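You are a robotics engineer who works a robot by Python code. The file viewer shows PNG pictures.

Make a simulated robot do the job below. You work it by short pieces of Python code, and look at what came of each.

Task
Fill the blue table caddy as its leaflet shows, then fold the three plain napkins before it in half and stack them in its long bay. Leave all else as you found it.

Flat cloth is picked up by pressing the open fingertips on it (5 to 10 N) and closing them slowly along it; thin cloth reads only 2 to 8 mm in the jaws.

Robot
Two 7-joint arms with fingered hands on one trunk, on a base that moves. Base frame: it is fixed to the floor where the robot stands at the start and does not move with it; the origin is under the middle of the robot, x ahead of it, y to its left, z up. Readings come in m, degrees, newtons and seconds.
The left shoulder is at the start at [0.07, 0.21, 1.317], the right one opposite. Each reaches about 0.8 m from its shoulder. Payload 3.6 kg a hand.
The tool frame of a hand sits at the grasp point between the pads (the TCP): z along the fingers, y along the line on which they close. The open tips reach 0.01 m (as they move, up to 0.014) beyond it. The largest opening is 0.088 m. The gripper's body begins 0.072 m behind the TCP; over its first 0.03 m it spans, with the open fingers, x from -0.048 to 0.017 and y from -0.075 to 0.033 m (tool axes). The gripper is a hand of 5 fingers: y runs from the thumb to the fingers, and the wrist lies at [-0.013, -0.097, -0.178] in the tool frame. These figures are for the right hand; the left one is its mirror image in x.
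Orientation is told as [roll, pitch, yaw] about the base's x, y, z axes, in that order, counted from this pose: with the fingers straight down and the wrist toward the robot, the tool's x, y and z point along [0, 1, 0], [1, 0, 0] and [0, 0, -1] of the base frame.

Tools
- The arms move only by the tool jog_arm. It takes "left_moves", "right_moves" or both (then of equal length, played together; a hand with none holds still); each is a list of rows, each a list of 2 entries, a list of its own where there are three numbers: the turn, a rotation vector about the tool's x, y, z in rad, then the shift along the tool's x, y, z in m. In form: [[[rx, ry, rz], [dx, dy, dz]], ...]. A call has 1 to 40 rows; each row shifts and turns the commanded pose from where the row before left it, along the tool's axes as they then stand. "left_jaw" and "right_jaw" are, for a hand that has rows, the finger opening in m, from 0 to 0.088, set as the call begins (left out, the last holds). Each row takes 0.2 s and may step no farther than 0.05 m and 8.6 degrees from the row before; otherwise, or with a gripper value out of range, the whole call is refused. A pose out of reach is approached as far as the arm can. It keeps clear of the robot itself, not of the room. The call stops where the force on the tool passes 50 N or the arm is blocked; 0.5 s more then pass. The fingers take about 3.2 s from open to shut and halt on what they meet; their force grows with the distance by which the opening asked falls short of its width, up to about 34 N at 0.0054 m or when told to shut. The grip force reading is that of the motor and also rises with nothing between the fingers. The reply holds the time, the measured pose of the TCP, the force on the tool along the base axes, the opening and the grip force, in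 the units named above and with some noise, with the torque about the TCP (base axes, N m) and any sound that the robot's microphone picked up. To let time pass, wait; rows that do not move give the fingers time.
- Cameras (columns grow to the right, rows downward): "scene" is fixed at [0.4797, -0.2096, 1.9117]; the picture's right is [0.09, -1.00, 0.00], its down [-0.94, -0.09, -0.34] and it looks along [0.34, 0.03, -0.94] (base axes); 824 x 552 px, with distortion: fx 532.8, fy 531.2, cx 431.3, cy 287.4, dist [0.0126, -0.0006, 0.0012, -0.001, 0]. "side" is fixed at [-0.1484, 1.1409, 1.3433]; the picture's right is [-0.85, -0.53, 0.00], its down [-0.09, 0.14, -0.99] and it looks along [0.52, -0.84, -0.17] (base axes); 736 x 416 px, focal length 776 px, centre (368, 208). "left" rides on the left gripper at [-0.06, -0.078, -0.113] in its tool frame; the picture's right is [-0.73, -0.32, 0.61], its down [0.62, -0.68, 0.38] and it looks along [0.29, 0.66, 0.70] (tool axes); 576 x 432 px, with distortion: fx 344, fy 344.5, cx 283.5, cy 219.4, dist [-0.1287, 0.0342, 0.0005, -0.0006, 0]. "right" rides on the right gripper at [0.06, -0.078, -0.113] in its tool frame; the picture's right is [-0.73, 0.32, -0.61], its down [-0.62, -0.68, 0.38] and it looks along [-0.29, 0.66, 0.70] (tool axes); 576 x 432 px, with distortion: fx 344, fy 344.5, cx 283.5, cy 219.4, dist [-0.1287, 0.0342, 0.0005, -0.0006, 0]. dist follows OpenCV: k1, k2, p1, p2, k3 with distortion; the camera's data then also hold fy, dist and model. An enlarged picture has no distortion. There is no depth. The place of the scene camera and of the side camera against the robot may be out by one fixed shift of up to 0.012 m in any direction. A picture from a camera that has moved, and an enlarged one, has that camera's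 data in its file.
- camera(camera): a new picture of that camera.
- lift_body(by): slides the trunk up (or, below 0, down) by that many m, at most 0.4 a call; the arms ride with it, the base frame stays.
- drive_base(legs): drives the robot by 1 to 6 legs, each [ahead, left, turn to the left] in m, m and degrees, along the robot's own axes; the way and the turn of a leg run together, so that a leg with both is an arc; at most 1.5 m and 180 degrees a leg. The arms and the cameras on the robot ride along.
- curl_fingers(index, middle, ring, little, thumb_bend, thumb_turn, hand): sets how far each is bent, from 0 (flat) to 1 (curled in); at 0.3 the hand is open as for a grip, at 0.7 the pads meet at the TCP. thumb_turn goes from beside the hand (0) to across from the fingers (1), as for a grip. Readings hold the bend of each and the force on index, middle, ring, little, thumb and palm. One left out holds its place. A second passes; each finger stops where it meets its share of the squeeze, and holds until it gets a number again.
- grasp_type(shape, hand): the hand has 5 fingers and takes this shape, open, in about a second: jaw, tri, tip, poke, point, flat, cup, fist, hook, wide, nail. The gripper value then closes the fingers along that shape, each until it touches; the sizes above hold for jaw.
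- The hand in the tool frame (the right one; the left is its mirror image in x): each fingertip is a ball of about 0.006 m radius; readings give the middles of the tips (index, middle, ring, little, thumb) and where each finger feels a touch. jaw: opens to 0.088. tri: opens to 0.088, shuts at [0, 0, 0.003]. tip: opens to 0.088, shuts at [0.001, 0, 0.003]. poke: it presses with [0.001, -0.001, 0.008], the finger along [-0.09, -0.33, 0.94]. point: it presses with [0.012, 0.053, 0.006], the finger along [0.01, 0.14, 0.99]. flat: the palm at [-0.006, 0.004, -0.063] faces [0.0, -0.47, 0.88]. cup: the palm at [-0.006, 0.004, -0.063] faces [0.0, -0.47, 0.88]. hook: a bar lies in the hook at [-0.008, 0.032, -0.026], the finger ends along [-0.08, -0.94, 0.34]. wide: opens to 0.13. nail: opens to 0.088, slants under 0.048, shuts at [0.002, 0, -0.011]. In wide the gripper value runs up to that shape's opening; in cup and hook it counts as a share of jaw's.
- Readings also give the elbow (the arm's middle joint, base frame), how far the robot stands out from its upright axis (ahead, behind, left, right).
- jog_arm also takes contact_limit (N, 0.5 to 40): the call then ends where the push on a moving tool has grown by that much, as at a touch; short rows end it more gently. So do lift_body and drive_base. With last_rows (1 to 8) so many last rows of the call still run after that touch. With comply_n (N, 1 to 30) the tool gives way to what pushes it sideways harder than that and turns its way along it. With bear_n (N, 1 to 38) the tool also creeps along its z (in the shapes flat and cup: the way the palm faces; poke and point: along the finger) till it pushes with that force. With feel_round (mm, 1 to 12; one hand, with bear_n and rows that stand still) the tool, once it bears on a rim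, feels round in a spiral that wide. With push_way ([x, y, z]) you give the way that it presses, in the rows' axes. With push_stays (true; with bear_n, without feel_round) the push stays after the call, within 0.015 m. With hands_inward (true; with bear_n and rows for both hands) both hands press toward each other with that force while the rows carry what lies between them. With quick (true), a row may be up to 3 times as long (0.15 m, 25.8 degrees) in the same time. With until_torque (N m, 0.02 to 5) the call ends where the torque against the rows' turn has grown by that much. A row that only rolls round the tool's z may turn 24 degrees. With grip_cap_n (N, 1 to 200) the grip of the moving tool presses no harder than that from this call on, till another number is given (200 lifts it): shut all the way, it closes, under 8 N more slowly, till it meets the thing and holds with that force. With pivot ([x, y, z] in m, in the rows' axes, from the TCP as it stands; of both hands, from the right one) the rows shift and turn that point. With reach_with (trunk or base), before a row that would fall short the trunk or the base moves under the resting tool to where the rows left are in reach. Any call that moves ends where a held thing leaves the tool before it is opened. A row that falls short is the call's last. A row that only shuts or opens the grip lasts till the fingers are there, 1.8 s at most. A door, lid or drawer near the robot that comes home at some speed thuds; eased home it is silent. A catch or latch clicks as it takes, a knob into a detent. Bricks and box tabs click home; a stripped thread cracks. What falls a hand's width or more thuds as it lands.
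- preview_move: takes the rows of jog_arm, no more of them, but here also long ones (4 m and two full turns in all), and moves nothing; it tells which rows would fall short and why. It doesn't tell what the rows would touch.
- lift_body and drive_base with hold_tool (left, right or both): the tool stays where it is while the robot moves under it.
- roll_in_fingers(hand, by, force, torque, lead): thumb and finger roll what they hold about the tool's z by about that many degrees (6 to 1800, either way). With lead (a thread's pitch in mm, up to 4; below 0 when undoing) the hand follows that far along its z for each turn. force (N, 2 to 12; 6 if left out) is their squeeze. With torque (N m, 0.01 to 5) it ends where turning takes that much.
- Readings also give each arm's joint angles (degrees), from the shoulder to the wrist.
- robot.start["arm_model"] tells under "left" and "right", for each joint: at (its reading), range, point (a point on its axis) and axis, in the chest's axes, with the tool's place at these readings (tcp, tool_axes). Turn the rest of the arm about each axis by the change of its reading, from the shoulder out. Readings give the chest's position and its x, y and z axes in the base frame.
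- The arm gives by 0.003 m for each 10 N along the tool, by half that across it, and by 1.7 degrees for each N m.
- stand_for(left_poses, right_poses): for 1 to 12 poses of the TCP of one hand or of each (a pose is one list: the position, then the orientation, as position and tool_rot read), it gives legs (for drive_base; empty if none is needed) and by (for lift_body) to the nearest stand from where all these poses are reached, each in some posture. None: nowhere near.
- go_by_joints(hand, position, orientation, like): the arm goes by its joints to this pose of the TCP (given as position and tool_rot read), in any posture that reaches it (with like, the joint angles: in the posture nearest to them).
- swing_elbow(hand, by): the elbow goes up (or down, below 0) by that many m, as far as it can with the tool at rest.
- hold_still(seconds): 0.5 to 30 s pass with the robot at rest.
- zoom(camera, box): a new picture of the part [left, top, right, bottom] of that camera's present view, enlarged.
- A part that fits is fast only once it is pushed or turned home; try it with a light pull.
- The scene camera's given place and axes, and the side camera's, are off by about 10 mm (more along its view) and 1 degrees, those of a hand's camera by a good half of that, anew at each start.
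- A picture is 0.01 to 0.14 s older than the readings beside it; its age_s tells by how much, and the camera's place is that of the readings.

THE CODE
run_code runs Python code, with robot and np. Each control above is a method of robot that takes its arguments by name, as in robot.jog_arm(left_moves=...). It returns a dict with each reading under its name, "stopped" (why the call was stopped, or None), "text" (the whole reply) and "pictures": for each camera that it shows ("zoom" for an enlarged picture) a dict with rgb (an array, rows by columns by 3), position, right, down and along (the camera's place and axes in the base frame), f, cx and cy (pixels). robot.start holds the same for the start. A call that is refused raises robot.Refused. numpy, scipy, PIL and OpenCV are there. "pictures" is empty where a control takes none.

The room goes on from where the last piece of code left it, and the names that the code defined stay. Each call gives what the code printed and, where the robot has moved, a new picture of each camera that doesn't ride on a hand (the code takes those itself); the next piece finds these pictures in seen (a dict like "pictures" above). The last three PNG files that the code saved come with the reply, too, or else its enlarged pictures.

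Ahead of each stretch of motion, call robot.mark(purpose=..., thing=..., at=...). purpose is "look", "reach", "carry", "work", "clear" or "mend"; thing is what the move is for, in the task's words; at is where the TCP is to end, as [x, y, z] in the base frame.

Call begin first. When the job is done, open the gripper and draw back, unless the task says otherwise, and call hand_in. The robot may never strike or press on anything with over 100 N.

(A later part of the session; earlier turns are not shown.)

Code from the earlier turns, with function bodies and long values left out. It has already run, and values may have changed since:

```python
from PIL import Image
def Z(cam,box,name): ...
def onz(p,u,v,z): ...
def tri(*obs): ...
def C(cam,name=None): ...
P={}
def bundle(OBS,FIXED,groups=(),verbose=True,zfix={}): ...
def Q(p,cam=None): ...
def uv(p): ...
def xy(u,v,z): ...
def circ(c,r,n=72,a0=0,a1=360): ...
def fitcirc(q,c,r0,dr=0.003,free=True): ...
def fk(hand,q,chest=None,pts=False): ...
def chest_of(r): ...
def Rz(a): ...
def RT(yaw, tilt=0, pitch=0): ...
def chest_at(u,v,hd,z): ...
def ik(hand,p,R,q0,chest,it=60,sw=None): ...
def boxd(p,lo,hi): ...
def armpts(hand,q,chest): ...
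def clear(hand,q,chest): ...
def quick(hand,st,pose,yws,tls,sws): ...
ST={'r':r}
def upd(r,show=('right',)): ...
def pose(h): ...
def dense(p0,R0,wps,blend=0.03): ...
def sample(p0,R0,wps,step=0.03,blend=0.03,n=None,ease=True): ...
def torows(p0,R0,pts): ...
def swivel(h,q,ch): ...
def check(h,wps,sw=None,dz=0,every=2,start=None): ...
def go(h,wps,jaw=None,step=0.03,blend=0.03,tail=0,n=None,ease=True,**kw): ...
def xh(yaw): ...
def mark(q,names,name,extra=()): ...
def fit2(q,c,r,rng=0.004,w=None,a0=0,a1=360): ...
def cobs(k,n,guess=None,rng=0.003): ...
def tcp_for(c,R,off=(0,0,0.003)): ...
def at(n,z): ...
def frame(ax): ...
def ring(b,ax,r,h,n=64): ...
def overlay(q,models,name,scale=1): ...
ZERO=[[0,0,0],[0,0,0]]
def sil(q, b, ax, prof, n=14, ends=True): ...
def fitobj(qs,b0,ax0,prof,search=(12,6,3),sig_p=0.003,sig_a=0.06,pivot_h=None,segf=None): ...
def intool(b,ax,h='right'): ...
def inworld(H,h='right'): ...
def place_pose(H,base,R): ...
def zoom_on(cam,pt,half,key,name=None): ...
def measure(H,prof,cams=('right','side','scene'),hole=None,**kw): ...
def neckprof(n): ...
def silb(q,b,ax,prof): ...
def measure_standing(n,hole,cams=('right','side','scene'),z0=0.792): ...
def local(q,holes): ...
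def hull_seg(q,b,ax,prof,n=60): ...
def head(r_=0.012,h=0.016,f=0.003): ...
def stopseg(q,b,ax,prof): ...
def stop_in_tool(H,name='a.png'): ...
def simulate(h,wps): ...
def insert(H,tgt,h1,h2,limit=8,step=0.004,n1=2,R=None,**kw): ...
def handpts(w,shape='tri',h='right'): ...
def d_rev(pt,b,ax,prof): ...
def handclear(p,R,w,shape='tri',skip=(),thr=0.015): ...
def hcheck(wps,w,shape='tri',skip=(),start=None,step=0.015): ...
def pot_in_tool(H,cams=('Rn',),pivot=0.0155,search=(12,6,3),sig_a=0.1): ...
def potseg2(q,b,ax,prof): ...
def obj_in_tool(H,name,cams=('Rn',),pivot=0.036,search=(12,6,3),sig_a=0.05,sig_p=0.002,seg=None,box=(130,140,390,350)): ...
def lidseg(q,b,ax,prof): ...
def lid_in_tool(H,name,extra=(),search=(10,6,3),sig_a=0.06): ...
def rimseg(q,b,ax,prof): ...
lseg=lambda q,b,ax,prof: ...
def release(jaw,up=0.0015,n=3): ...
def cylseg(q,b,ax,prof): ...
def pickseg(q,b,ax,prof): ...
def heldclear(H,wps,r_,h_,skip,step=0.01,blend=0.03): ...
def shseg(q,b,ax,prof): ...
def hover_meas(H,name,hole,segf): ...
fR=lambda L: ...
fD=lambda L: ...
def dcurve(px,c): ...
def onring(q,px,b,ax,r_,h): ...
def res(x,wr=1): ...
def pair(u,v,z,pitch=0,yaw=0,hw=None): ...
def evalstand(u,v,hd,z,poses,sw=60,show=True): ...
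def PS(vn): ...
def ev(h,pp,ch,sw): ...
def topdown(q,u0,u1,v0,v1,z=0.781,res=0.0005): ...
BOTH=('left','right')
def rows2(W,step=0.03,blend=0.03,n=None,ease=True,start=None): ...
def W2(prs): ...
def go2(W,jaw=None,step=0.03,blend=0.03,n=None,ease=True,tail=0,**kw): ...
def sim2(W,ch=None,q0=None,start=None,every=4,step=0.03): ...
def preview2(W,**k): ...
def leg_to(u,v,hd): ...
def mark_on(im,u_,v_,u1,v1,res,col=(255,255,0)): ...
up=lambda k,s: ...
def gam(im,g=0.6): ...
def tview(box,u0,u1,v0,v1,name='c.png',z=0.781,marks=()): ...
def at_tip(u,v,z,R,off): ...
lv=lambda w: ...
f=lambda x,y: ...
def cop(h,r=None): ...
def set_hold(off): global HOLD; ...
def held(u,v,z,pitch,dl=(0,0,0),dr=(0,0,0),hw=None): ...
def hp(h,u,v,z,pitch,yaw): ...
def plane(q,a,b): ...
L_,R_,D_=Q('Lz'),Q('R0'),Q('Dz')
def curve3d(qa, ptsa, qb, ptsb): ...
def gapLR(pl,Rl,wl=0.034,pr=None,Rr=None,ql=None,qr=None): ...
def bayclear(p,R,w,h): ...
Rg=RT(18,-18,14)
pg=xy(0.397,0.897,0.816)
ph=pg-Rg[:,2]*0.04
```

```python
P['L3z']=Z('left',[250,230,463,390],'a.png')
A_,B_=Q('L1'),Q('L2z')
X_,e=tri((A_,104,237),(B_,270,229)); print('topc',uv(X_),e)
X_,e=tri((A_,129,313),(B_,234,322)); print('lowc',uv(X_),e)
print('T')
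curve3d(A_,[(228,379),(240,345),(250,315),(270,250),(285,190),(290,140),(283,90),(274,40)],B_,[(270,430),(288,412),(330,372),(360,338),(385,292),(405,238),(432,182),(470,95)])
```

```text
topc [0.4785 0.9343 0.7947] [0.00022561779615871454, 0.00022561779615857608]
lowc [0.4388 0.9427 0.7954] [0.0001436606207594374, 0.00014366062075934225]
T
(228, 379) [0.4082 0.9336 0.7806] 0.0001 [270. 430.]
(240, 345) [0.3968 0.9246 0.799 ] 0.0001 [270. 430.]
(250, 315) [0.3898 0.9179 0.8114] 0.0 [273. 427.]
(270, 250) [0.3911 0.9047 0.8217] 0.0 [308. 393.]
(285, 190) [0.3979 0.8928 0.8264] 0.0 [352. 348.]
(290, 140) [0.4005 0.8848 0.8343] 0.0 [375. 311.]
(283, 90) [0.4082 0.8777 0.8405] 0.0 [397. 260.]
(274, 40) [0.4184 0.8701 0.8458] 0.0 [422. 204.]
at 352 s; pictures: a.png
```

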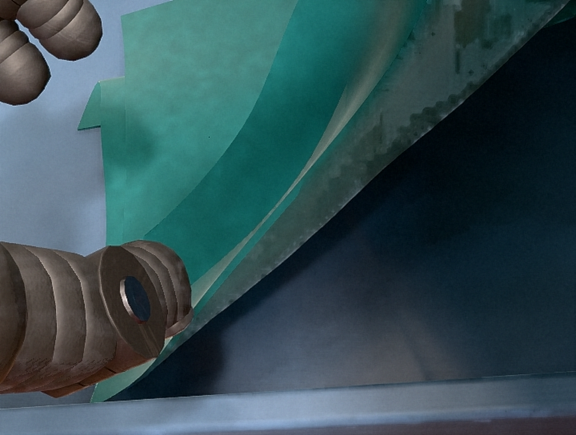

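```python
B3=Q('L3z')
print('L'); curve3d(A_,[(318,385),(324,365),(333,310),(345,250),(358,180),(372,100),(382,10)],B3,[(140,375),(165,345),(205,303),(260,234),(310,175),(360,112),(410,35),(430,0)])
print('I'); curve3d(A_,[(280,385),(305,315),(330,255),(345,190),(350,130)],B3,[(150,320),(192,283),(250,232),(300,175),(335,110),(350,70)])
print('edge'); curve3d(A_,[(332,370),(350,315),(375,240),(395,170),(420,100)],B3,[(115,395),(200,328),(300,240),(400,160),(480,85),(570,0)])
```

```text
L
(318, 385) [0.3745 0.9177 0.7968] 0.0 [148. 366.]
(324, 365) [0.3705 0.914  0.8054] 0.0 [148. 366.]
(333, 310) [0.3833 0.9036 0.8028] 0.0 [206. 301.]
(345, 250) [0.3817 0.8937 0.8164] 0.0 [233. 268.]
(358, 180) [0.3831 0.8827 0.8281] 0.0 [274. 217.]
(372, 100) [0.3871 0.8702 0.8387] 0.0 [331. 149.]
(382, 10) [0.3918 0.8575 0.8507] 0.0 [392.  63.]
I
(280, 385) [0.5268 0.9273 0.6323] 0.0 [292. 184.]
(305, 315) [0.4451 0.9042 0.7426] 0.0 [279. 198.]
(330, 255) [0.3966 0.8944 0.8035] 0.0001 [250. 232.]
(345, 190) [0.3934 0.8835 0.819 ] 0.0 [282. 195.]
(350, 130) [0.3975 0.8741 0.8278] 0.0 [319. 140.]
edge
(332, 370) [0.4588 0.9087 0.6988] 0.0 [303. 238.]
(350, 315) [0.4428 0.8938 0.7324] 0.0 [326. 219.]
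(375, 240) [0.4287 0.877  0.7654] 0.0 [364. 189.]
(395, 170) [0.3986 0.8708 0.8092] 0.0 [362. 191.]
(420, 100) [0.3911 0.8611 0.8271] 0.0002 [400. 160.]
at 352 s; pictures: none, as the robot has not moved
```

```python
Rg=RT(18,-20,7); pg=xy(0.3955,0.895,0.8125)
print(gapLR(pg,Rg),bayclear(pg,Rg,0.036,'left'))
p0,R0=pose('left')
for p_,R_ in sample(p0,R0,[(pg,Rg)],0.012): print(uv(p_),gapLR(p_,R_)[0],bayclear(p_,R_,0.036,'left'))
```

```text
((np.float64(0.023711536013715617), 'cam', 'cam'), np.float64(2.2519713364282645e-06), array([ 54.,  12., -89.,  60.,   9., -48., 110.])) (0.0024, 'thumb', 'near')
[0.3844 0.9041 0.8497] (np.float64(0.017091369854733363), 'cam', 'cam') (0.0245, 'thumb', 'near')
[0.3865 0.9024 0.8427] (np.float64(0.017239971845466842), 'cam', 'cam') (0.0181, 'thumb', 'near')
[0.3895 0.8999 0.8326] (np.float64(0.01834594275374886), 'cam', 'cam') (0.0097, 'thumb', 'near')
[0.3925 0.8975 0.8226] (np.float64(0.020491845301530018), 'cam', 'cam') (0.0041, 'thumb', 'near')
[0.3946 0.8957 0.8155] (np.float64(0.022648442311000522), 'cam', 'cam') (0.0028, 'thumb', 'near')
[0.3955 0.895  0.8125] (np.float64(0.023711536013715714), 'cam', 'cam') (0.0024, 'thumb', 'near')
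at 352 s; pictures: none, as the robot has not moved
```

```python
r=go('left',[(pg,Rg)],step=0.011)
C('left','a.png'); Z('left',[200,190,413,350],'b.png')
```

```text
left uvz [0.3962 0.8955 0.8127] rot [-20.4, -6.7, 12.6] F [0.1, 0.3, 0.4] w 0.036 g 0.1 q [53.5, 12.7, -87.3, 60.8, 8.4, -48.1, 109.2] elbow [0.082 1.124 1.084]
["left joints allow a turn about the tool's z of: [90.0, -30.0]"]
  err mm [0.7 0.5 0.2] deg 0.3 sw 76 shelf (np.float64(0.351), 'cam') chest z 1.2646
at 354 s; pictures: scene, side, a.png, b.png
```

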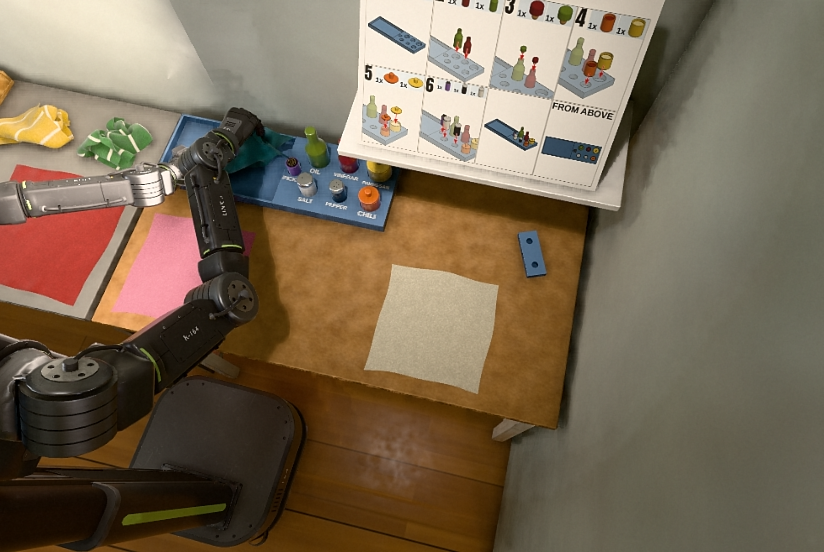

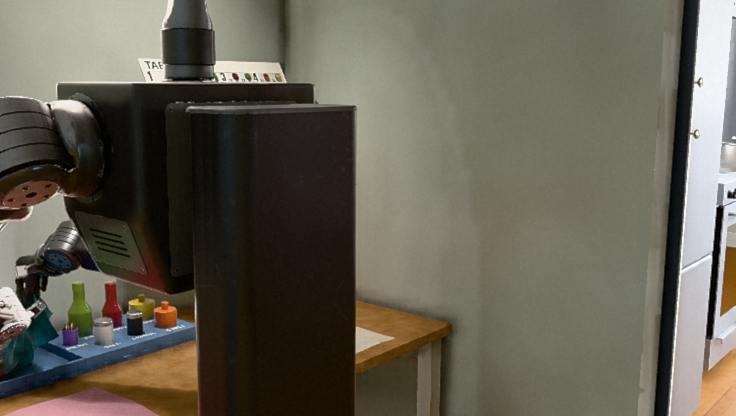

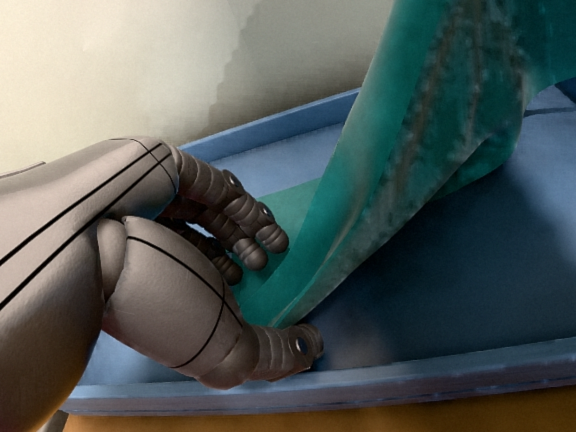

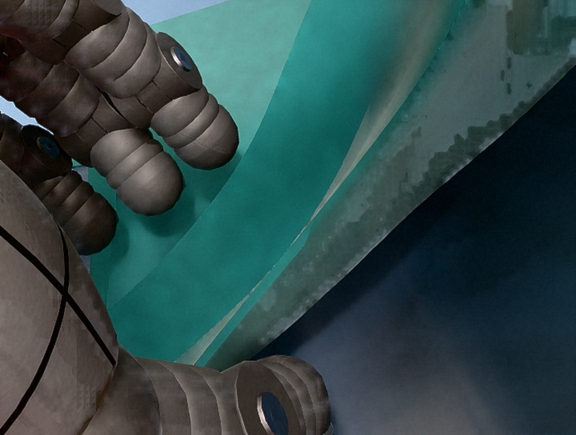

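```python
r=upd(robot.jog_arm(left_moves=[ZERO],left_jaw=0.0,grip_cap_n=15),('left',))
print(r['left_fingertips'],r['left_finger forces'])
C('left','a.png'); Z('left',[200,190,413,350],'b.png')
```

```text
left uvz [0.3961 0.8952 0.813 ] rot [-20.4, -6.8, 12.6] F [0.4, 0.1, 0.7] w 0.0 g 14.7 q [53.5, 12.7, -87.3, 60.8, 8.3, -48.2, 109.2] elbow [0.082 1.124 1.084]
["left joints allow a turn about the tool's z of: [90.0, -30.0]"]
[[-0.0101, 0.0017, 0.0032], [0.0112, 0.0015, 0.0036], [0.0232, -0.0021, 0.0003], [0.0355, 0.0002, -0.0095], [-0.002, -0.0082, 0.0043]] [0.0, 0.1, 0.1, 0.1, 0.0, 0.1]
at 357 s; pictures: scene, side, a.png, b.png
```

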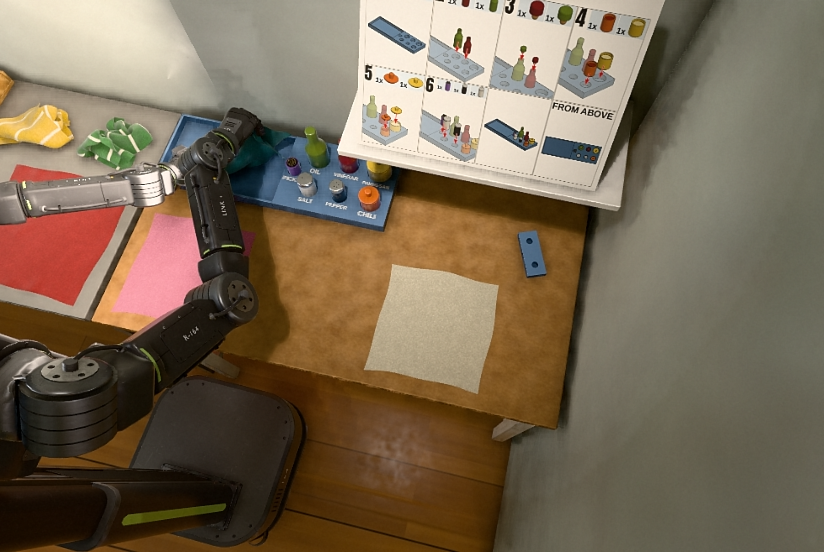

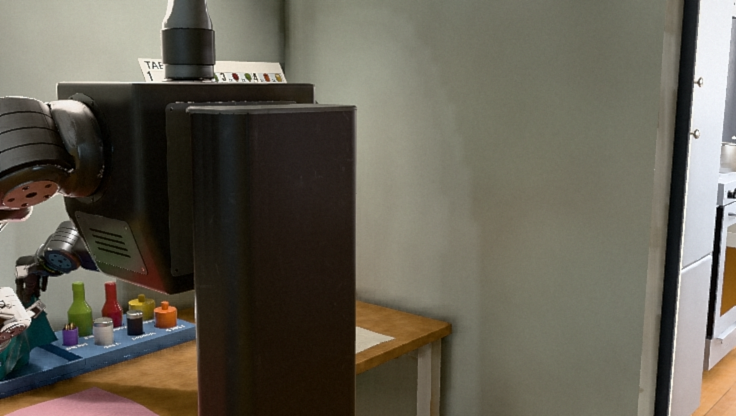

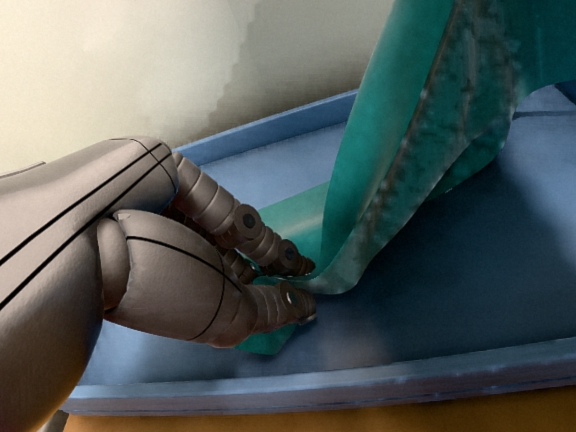

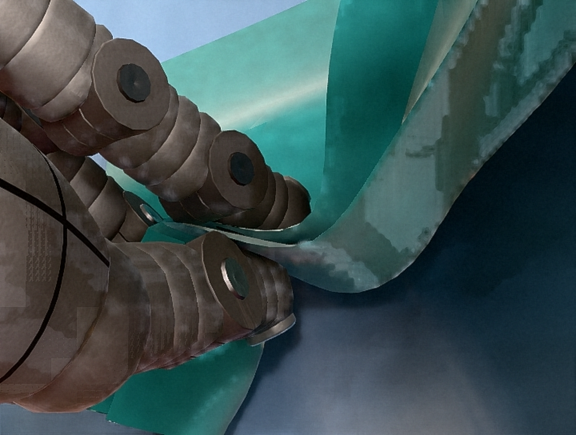

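```python
pr=uv(pose('right')[0])
wps=[(xy(pr[0]-0.045,pr[1]+0.152,pr[2]-0.072),RT(4,-14,13)),(xy(pr[0]-0.018,pr[1]+0.174,pr[2]-0.030),RT(-5,-8,19)),(xy(pr[0],pr[1]+0.180,pr[2]),RT(-9,-3,23))]
p0,R0=pose('left'); q=None
for p_,R_ in sample(p0,R0,wps,0.022):
    g=gapLR(p_,R_,0,ql=q); q=g[2]; print(uv(p_),round(g[0][0],3),g[0][1:],round(g[1],4),q,round(np.linalg.norm(p_-pose('right')[0]),3))
```

```text
[0.3983 0.899  0.8166] 0.021 ('cam', 'cam') 0.0001 [ 54.  13. -88.  61.   9. -47. 108.] 0.171
[0.4032 0.9079 0.8251] 0.016 ('cam', 'cam') 0.0 [ 55.  15. -89.  62.  10. -46. 106.] 0.17
[0.4104 0.9205 0.8373] 0.013 ('cam', 'cam') 0.0 [ 58.  18. -90.  64.  11. -44. 102.] 0.17
[0.4176 0.9329 0.8496] 0.014 ('cam', 'cam') 0.0 [ 60.  20. -91.  66.  12. -42.  98.] 0.172
[0.4262 0.9425 0.8633] 0.016 ('cam', 'cam') 0.0 [ 61.  22. -92.  67.  12. -40.  95.] 0.173
[0.4358 0.9503 0.8782] 0.019 ('cam', 'cam') 0.0 [ 63.  23. -93.  68.  12. -38.  92.] 0.174
[0.4453 0.9575 0.8932] 0.024 ('cam', 'cam') 0.0 [ 65.  24. -94.  68.  12. -37.  90.] 0.176
[0.455 0.962 0.909] 0.027 ('cam', 'cam') 0.0 [ 67.  25. -95.  69.  11. -36.  88.] 0.178
[0.4618 0.9643 0.9204] 0.029 ('cam', 'cam') 0.0 [ 68.  25. -95.  69.  11. -35.  87.] 0.179
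[0.4648 0.9653 0.9253] 0.03 ('cam', 'cam') 0.0 [ 69.  25. -96.  69.  10. -35.  86.] 0.18
at 357 s; pictures: none, as the robot has not moved
```

```python
wps=[(xy(pr[0]-0.046,pr[1]+0.153,pr[2]-0.074),RT(2,-16,13)),(xy(pr[0]-0.018,pr[1]+0.173,pr[2]-0.030),RT(-6,-9,19)),(xy(pr[0],pr[1]+0.178,pr[2]),RT(-9,-3,23))]
robot.mark(purpose='mend',thing='teal napkin',at=wps[-1][0].tolist())
r=go('left',wps,step=0.017)
P['L4']=C('left','a.png'); P['R4']=C('right','b.png'); Z('scene',[150,90,320,204],'c.png')
```

```text
left uvz [0.465  0.9629 0.9248] rot [-3.5, -22.9, -14.9] F [-0.5, -2.1, -1.4] w 0.0 g 15.1 q [69.2, 25.2, -96.1, 69.4, 10.0, -35.7, 87.2] elbow [0.107 1.19  1.159]
["left joints allow a turn about the tool's z of: [80.0, -90.0]"]
  err mm [ 0.2 -0.4 -0.5] deg 0.5 sw 92 shelf (np.float64(0.401), 'cam') chest z 1.2646
at 359 s; pictures: scene, side, a.png, b.png, c.png
```

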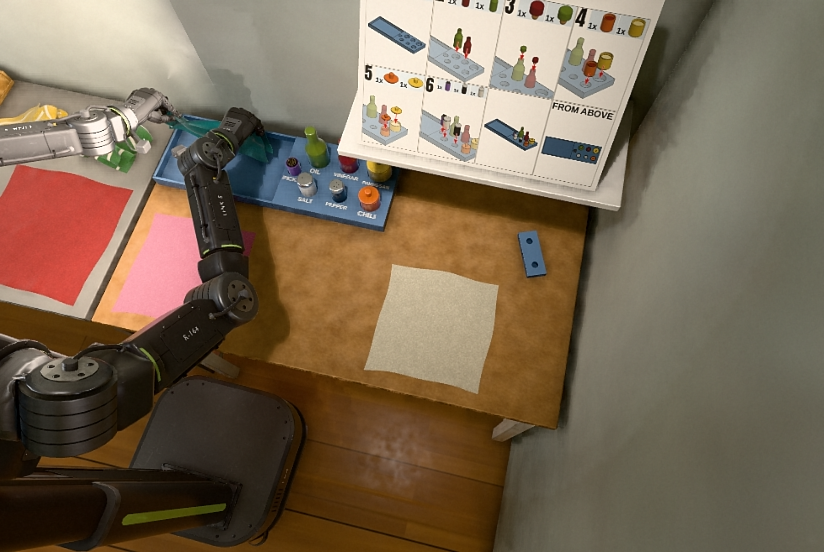

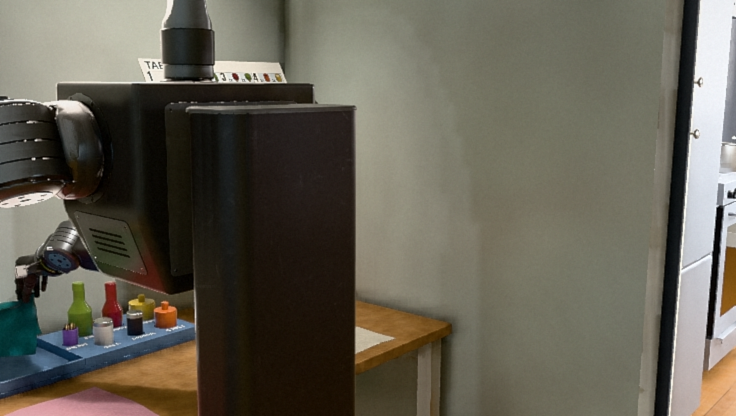

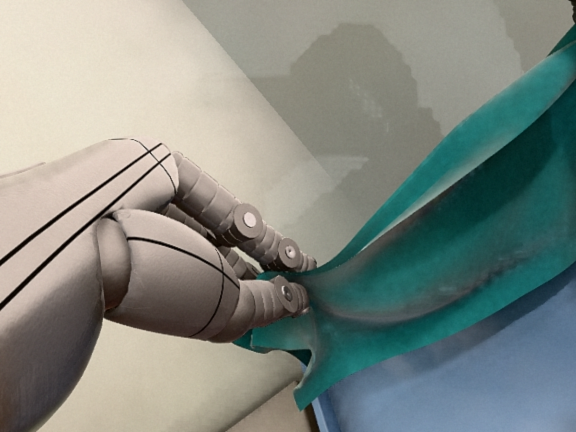

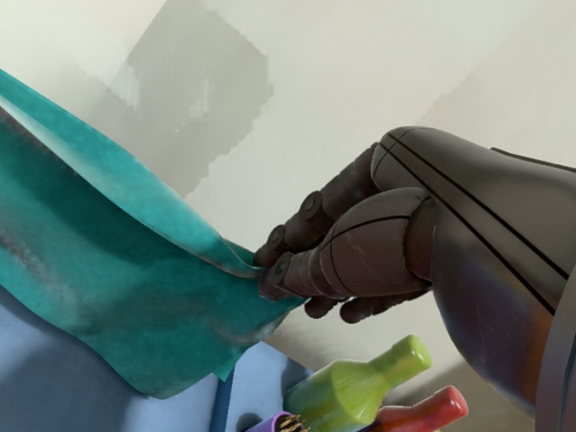

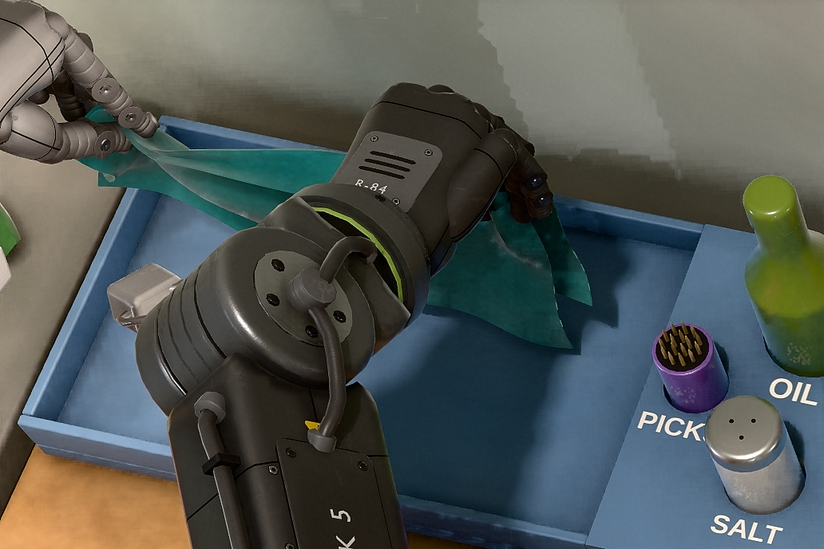

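```python
P['S4']=Z('scene',[150,90,320,204],'c.png'); P['D4']=Z('side',[0,280,160,370],'b.png')
P['L4z']=Z('left',[200,272,413,432],'a.png')
S_,R_,L_=Q('S4'),Q('R4'),Q('L4')
for n,a,b in [('near R',(580,353),(161,399)),('far R',(593,307),(226,381))]:
    X_,e=tri((S_,*a),(R_,*b)); print(n,uv(X_),np.round(e,4))
X_,e=tri((S_,99,186),(L_,301,411)); print('near L',uv(X_),np.round(e,4))
```

```text
near R [0.4654 0.7717 0.8014] [0.0007 0.0007]
far R [0.4679 0.7535 0.8436] [0.0001 0.0001]
near L [0.4801 1.0182 0.842 ] [0.0006 0.0006]
at 359 s; pictures: c.png, b.png, a.png
```

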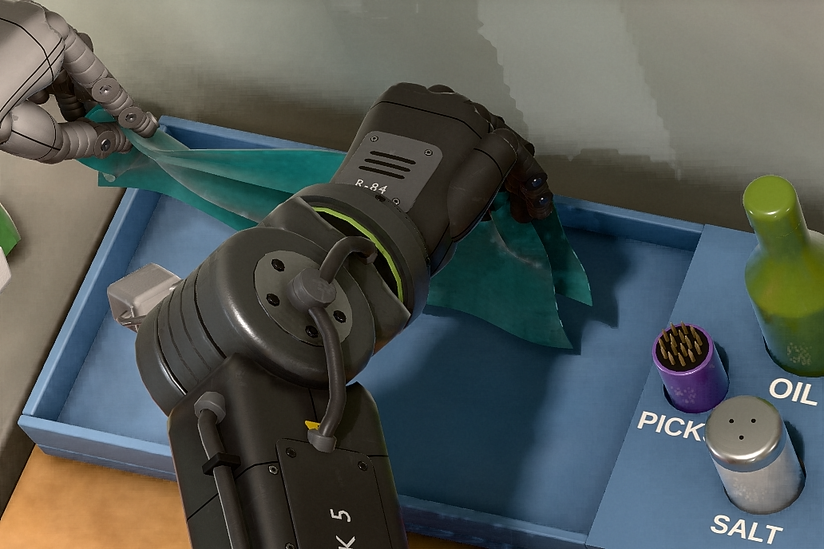

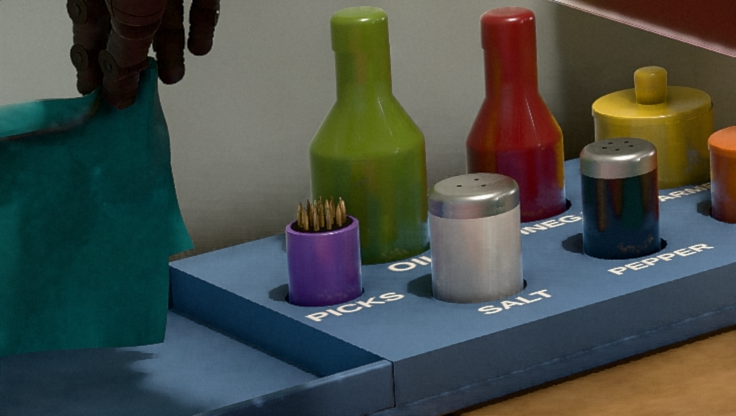

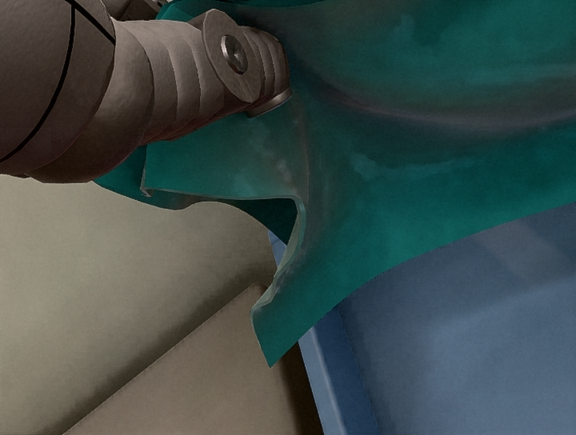

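```python
set_hold(dict(left=[0,-0.003,0.002],right=[0,-0.002,0.002]))
def two(ul,zl,ur,zr,pitch=24,vl=0.955,vr=0.7755):
    return dict(left=(xy(ul,vl,zl),RT(-9,-3,pitch-1)),right=(xy(ur,vr,zr),RT(-2,0,pitch)))
W=W2([two(0.507,0.927,0.510,0.927),two(0.506,0.915,0.508,0.915),two(0.499,0.905,0.500,0.905),two(0.498,0.888,0.499,0.888)])
sim2(W,step=0.012,every=3)
for h in BOTH:
    p_,R_=W[h][0]; print(h,max(uv(p_+R_@a)[0]+r_ for n,a,r_ in handpts(0,'jaw',h)))
```

```text
{'left': (array([0.463 , 0.963 , 0.9218]), np.float64(-7.2)), 'right': (array([0.4638, 0.7861, 0.9228]), np.float64(-2.5))} 0.08844519969482
 0 | l [0.47, 0.96, 0.92] e0.000 [69, 24, -96, 67, 11, -35, 87] sw92 wall0.14 sh0.40 | r [0.47, 0.79, 0.93] e0.000 [40, 7, -37, 66, -11, -46, 46] sw30 wall0.15 sh0.21 gap0.027
 3 | l [0.5, 0.96, 0.93] e0.000 [71, 19, -98, 56, 15, -29, 83] sw94 wall0.12 sh0.40 | r [0.5, 0.78, 0.93] e0.000 [46, 5, -37, 54, -10, -40, 45] sw31 wall0.12 sh0.20 gap0.029
 6 | l [0.5, 0.96, 0.91] e0.000 [69, 15, -97, 49, 14, -25, 84] sw93 wall0.11 sh0.40 | r [0.5, 0.78, 0.91] e0.000 [47, 3, -37, 47, -12, -35, 47] sw31 wall0.11 sh0.20 gap0.030
 9 | l [0.5, 0.96, 0.89] e0.000 [66, 14, -96, 46, 10, -23, 86] sw92 wall0.11 sh0.40 | r [0.5, 0.78, 0.89] e0.000 [46, 2, -37, 44, -15, -32, 50] sw30 wall0.12 sh0.20 gap0.030
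left 0.5331140928813454
right 0.5321587900931205
at 359 s; pictures: none, as the robot has not moved
```

```python
robot.mark(purpose='carry',thing='teal napkin',at=xy(0.411,0.7755,0.814).tolist())
r=go2(W,step=0.009,blend=0.012)
P['R5']=C('right','a.png'); P['S5']=Z('scene',[150,90,320,204],'b.png'); P['L5']=C('left','c.png')
```

```text
left uvz [0.4987 0.9548 0.888 ] rot [-3.0, -22.8, -15.6] F [-0.3, -3.3, 0.0] w 0.0 g 14.7 q [65.6, 14.5, -94.3, 47.1, 10.2, -24.2, 83.8] elbow [0.112 1.134 1.137]
right uvz [0.4998 0.7753 0.8882] rot [-0.3, -24.1, -9.4] F [0.5, 4.5, 0.7] w 0.0 g 15.4 q [45.6, 2.2, -36.3, 45.4, -15.2, -32.7, 48.8] elbow [0.064 0.671 1.066]
["left joints allow a turn about the tool's z of: [40.0, -50.0]", "right joints allow a turn about the tool's z of: [40.0, -20.0]"]
   left err mm [ 0.7 -0.2  0. ] deg 0.3 sw 90
   right err mm [ 0.8 -0.2  0.2] deg 0.3 sw 30
   chest [-0.2337  0.8811  1.2646]
at 363 s; pictures: scene, side, a.png, b.png, c.png
```

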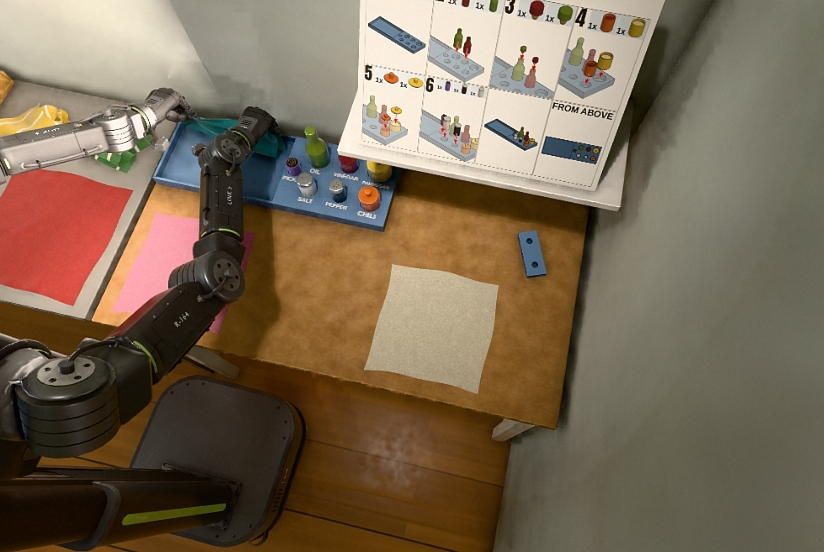

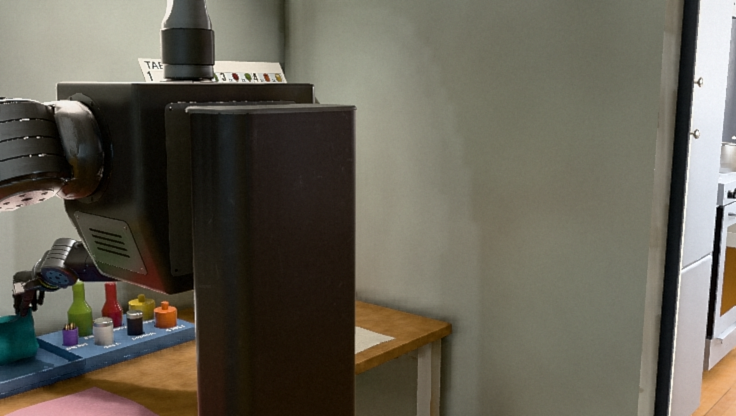

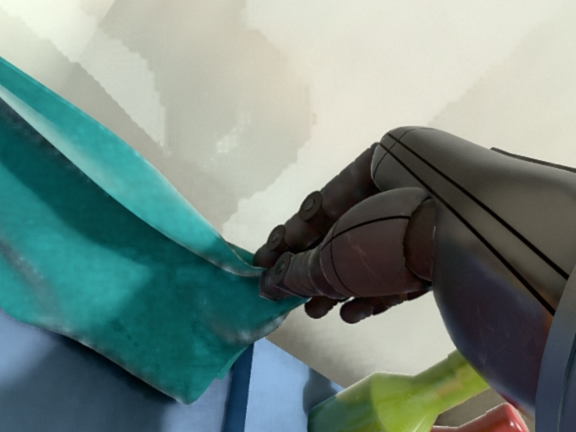

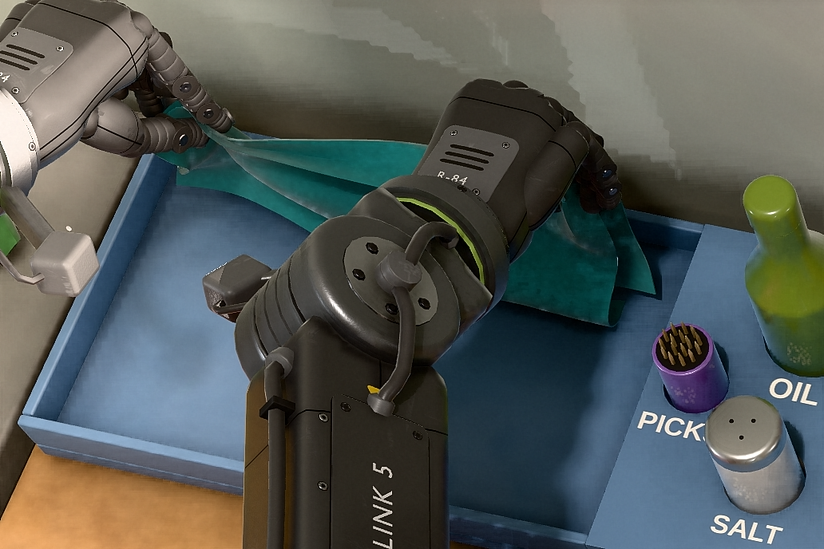

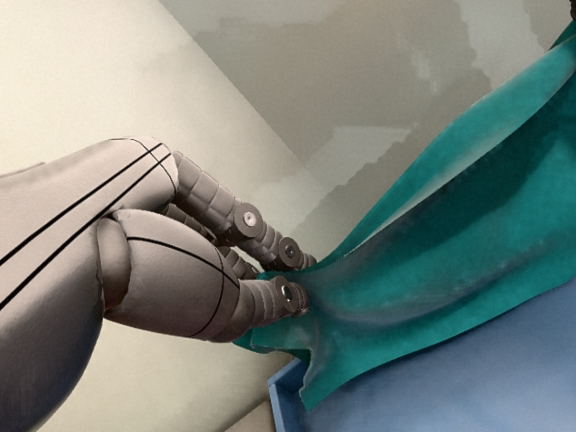

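```python
P['S6']=Z('scene',[250,125,304,161],'a.png'); P['D6']=Z('side',[0,312,96,366],'b.png'); P['R6']=Z('right',[140,300,300,420],'c.png')
```

```text
at 363 s; pictures: a.png, b.png, c.png
```

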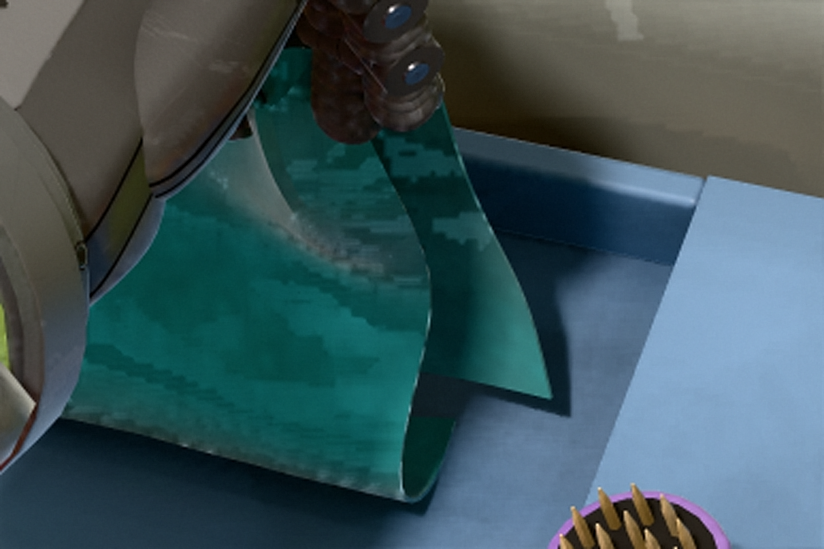

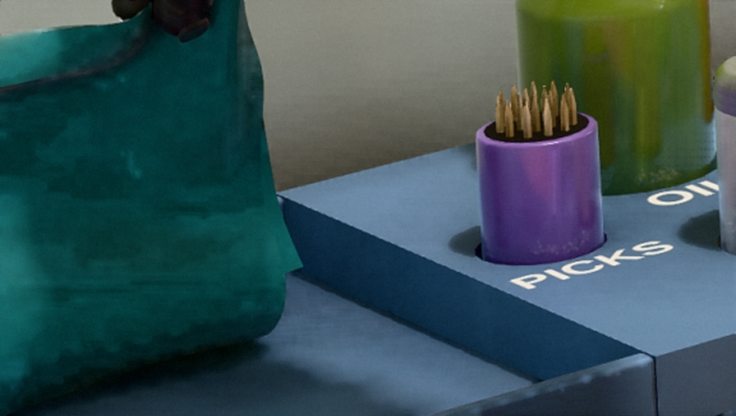

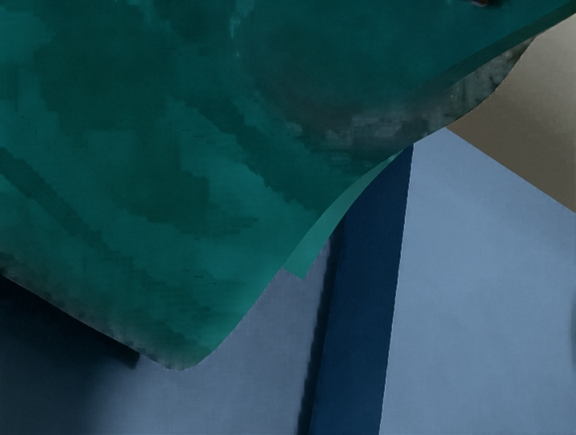

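```python
S_,R_=Q('S6'),Q('R6')
X_,e=tri((S_,552,398),(R_,303,278)); print('upper corner',uv(X_),e)
print('lower corner',uv(onz(S_,455,421,0.793)))
X_,e=tri((S_,405,500),(R_,185,369)); print('roll',uv(X_),e)
X_,e=tri((Q('S5'),177,185),(Q('L5'),308,411)); print('near L',uv(X_),e)
```

```text
upper corner [0.5043 0.7434 0.8048] [0.0002276105065463386, 0.0002276105065461883]
lower corner [0.5037 0.7629 0.793 ]
roll [0.4808 0.7604 0.8049] [7.776971871810797e-05, 7.776971871843423e-05]
near L [0.5119 1.0065 0.8045] [0.0006507157030924991, 0.0006507157030926184]
at 363 s; pictures: none, as the robot has not moved
```

```python
W=W2([two(0.493,0.877,0.495,0.877,25,vl=0.954,vr=0.776),two(0.469,0.858,0.471,0.858,28,vl=0.954,vr=0.776),two(0.441,0.835,0.443,0.835,31,vl=0.954,vr=0.776),two(0.417,0.815,0.419,0.816,34,vl=0.954,vr=0.776)])
sim2(W,step=0.012,every=3)
for h in BOTH: print(h,bayclear(*W[h][-1],0.0,h),bayclear(*W[h][-1],0.026,h))
r=go2(W,step=0.011,blend=0.015)
P['R5']=C('right','a.png'); P['S5']=Z('scene',[150,100,320,214],'b.png'); P['L5']=C('left','c.png')
```

```text
0 | l [0.5, 0.95, 0.89] e0.000 [65, 14, -94, 46, 9, -24, 85] sw89 wall0.11 sh0.40 | r [0.5, 0.78, 0.89] e0.000 [46, 2, -36, 44, -16, -32, 50] sw29 wall0.12 sh0.21 gap0.030
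 3 | l [0.48, 0.95, 0.86] e0.000 [59, 16, -88, 51, -7, -26, 93] sw83 wall0.14 sh0.41 | r [0.48, 0.78, 0.86] e0.000 [40, 3, -35, 49, -25, -30, 57] sw27 wall0.14 sh0.23 gap0.029
 6 | l [0.45, 0.95, 0.84] e0.000 [52, 19, -84, 57, -21, -30, 101] sw78 wall0.17 sh0.43 | r [0.45, 0.78, 0.84] e0.000 [33, 4, -34, 54, -36, -29, 64] sw25 wall0.17 sh0.25 gap0.029
 9 | l [0.43, 0.95, 0.82] e0.000 [46, 20, -81, 60, -34, -33, 108] sw74 wall0.20 sh0.44 | r [0.43, 0.78, 0.82] e0.000 [26, 3, -31, 58, -50, -26, 73] sw21 wall0.20 sh0.28 gap0.029
11 | l [0.42, 0.95, 0.82] e0.000 [45, 20, -81, 60, -39, -34, 111] sw73 wall0.21 sh0.45 | r [0.42, 0.78, 0.82] e0.000 [24, 3, -31, 58, -55, -25, 77] sw19 wall0.21 sh0.28 gap0.029
left (0.012, 'thumb', 'floor') (0.0049, 'thumb', 'floor')
right (0.0129, 'thumb', 'floor') (0.0056, 'thumb', 'floor')
left uvz [0.4165 0.9542 0.8152] rot [-3.5, -33.0, -15.1] F [0.7, -2.6, -0.5] w 0.0 g 15.0 q [44.9, 20.7, -81.6, 61.1, -38.5, -33.9, 111.4] elbow [0.049 1.167 1.057]
right uvz [0.4182 0.7757 0.8156] rot [0.2, -33.7, -9.8] F [0.3, 4.2, 0.1] w 0.0 g 14.8 q [24.4, 4.1, -32.2, 59.3, -53.0, -26.6, 76.4] elbow [-0.022  0.66   0.995]
["left joints allow a turn about the tool's z of: [30.0, -110.0]", "right joints allow a turn about the tool's z of: [40.0, -120.0]"]
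   left err mm [-0.5  0.2  0.2] deg 0.3 sw 74
   right err mm [-0.8 -0.3 -0.4] deg 0.3 sw 21
   chest [-0.2348  0.8812  1.2638]
at 366 s; pictures: scene, side, a.png, b.png, c.png
```

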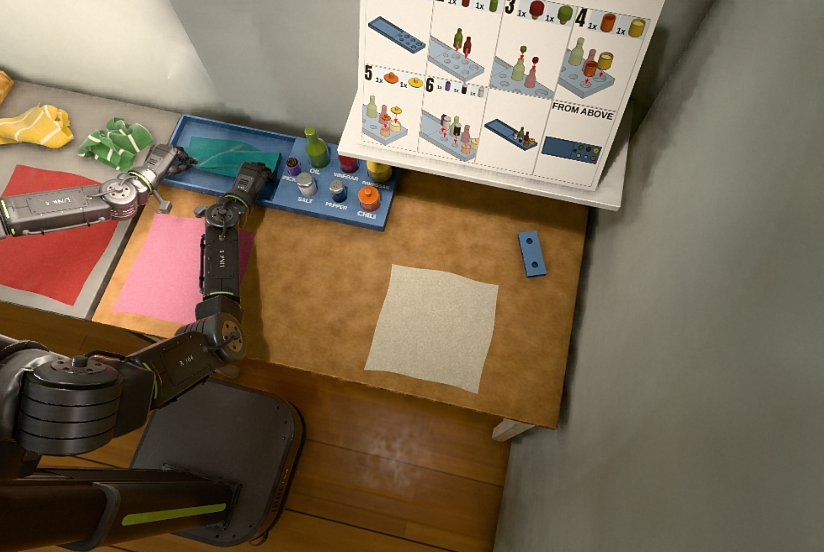

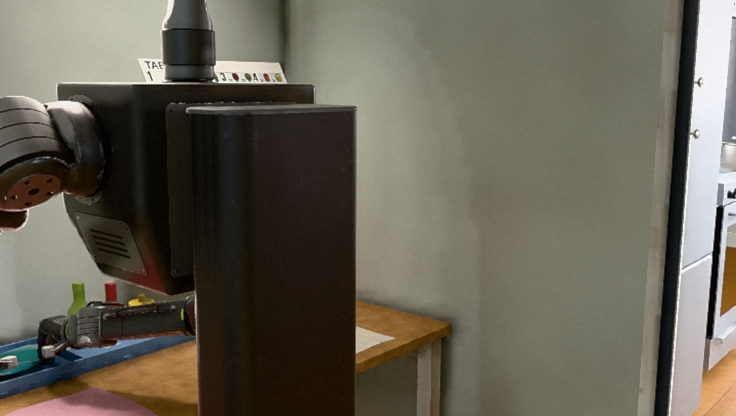

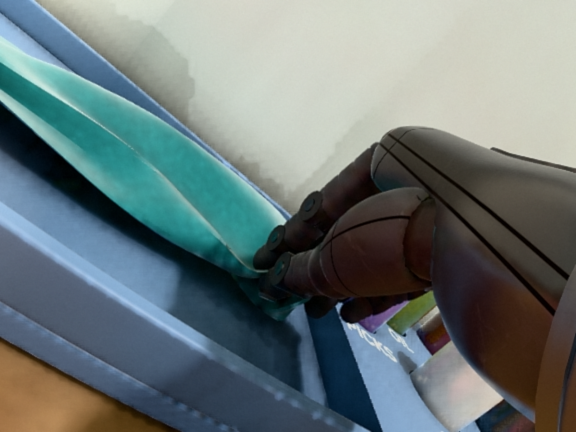

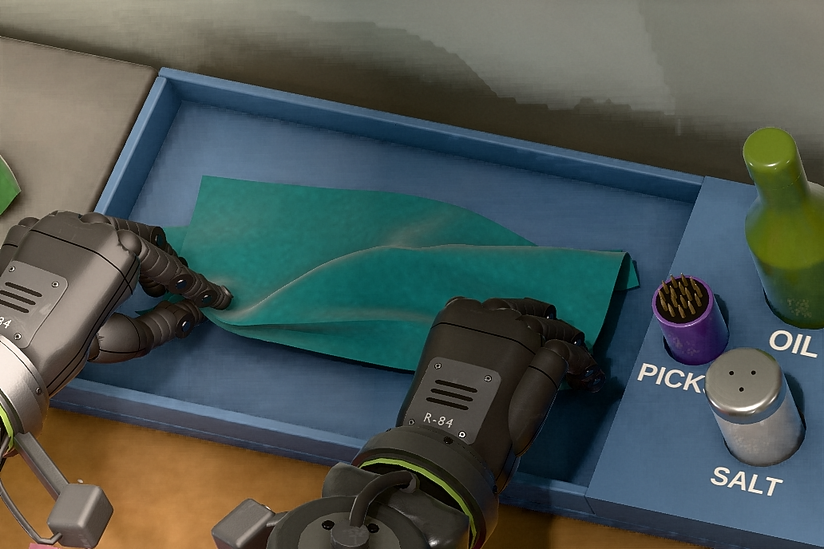

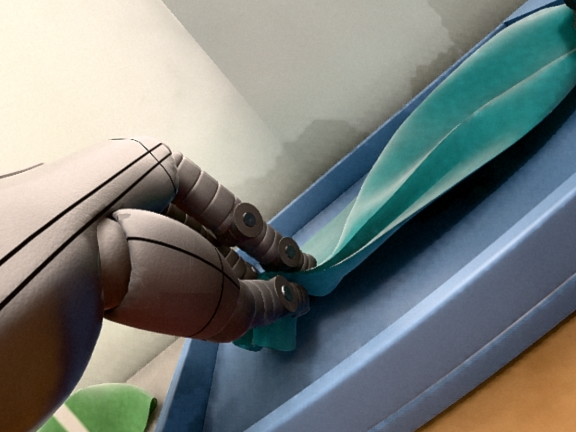

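```python
tview([150,100,320,214],0.33,0.57,0.69,1.05,'a.png',z=0.793)
P['S6']=Z('scene',[250,135,304,171],'b.png'); P['S7']=Z('scene',[170,128,224,164],'c.png')
```

```text
at 366 s; pictures: a.png, b.png, c.png
```

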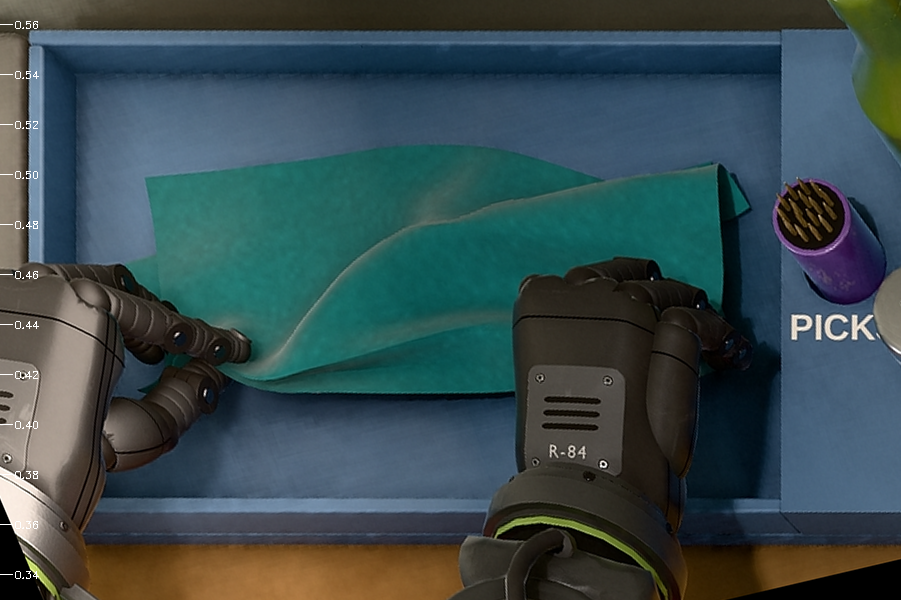

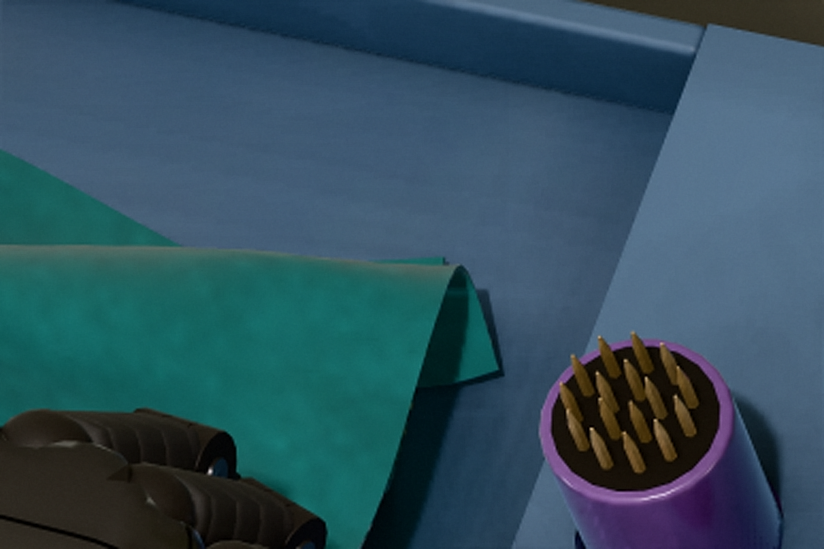

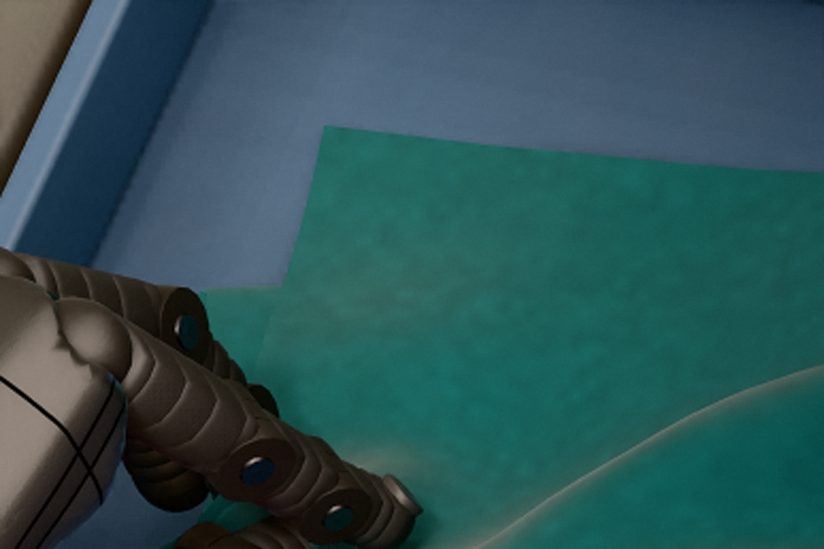

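```python
Z('left',[200,250,360,370],'a.png')
p=robot.zoom(camera='scene',box=[174,140,204,160])['pictures']['zoom']; Image.fromarray(gam(p['rgb'],0.6) if callable(gam) else p['rgb']).save('b.png')
Z('side',[0,330,96,384],'c.png')
```

```text
at 366 s; pictures: a.png, b.png, c.png
```

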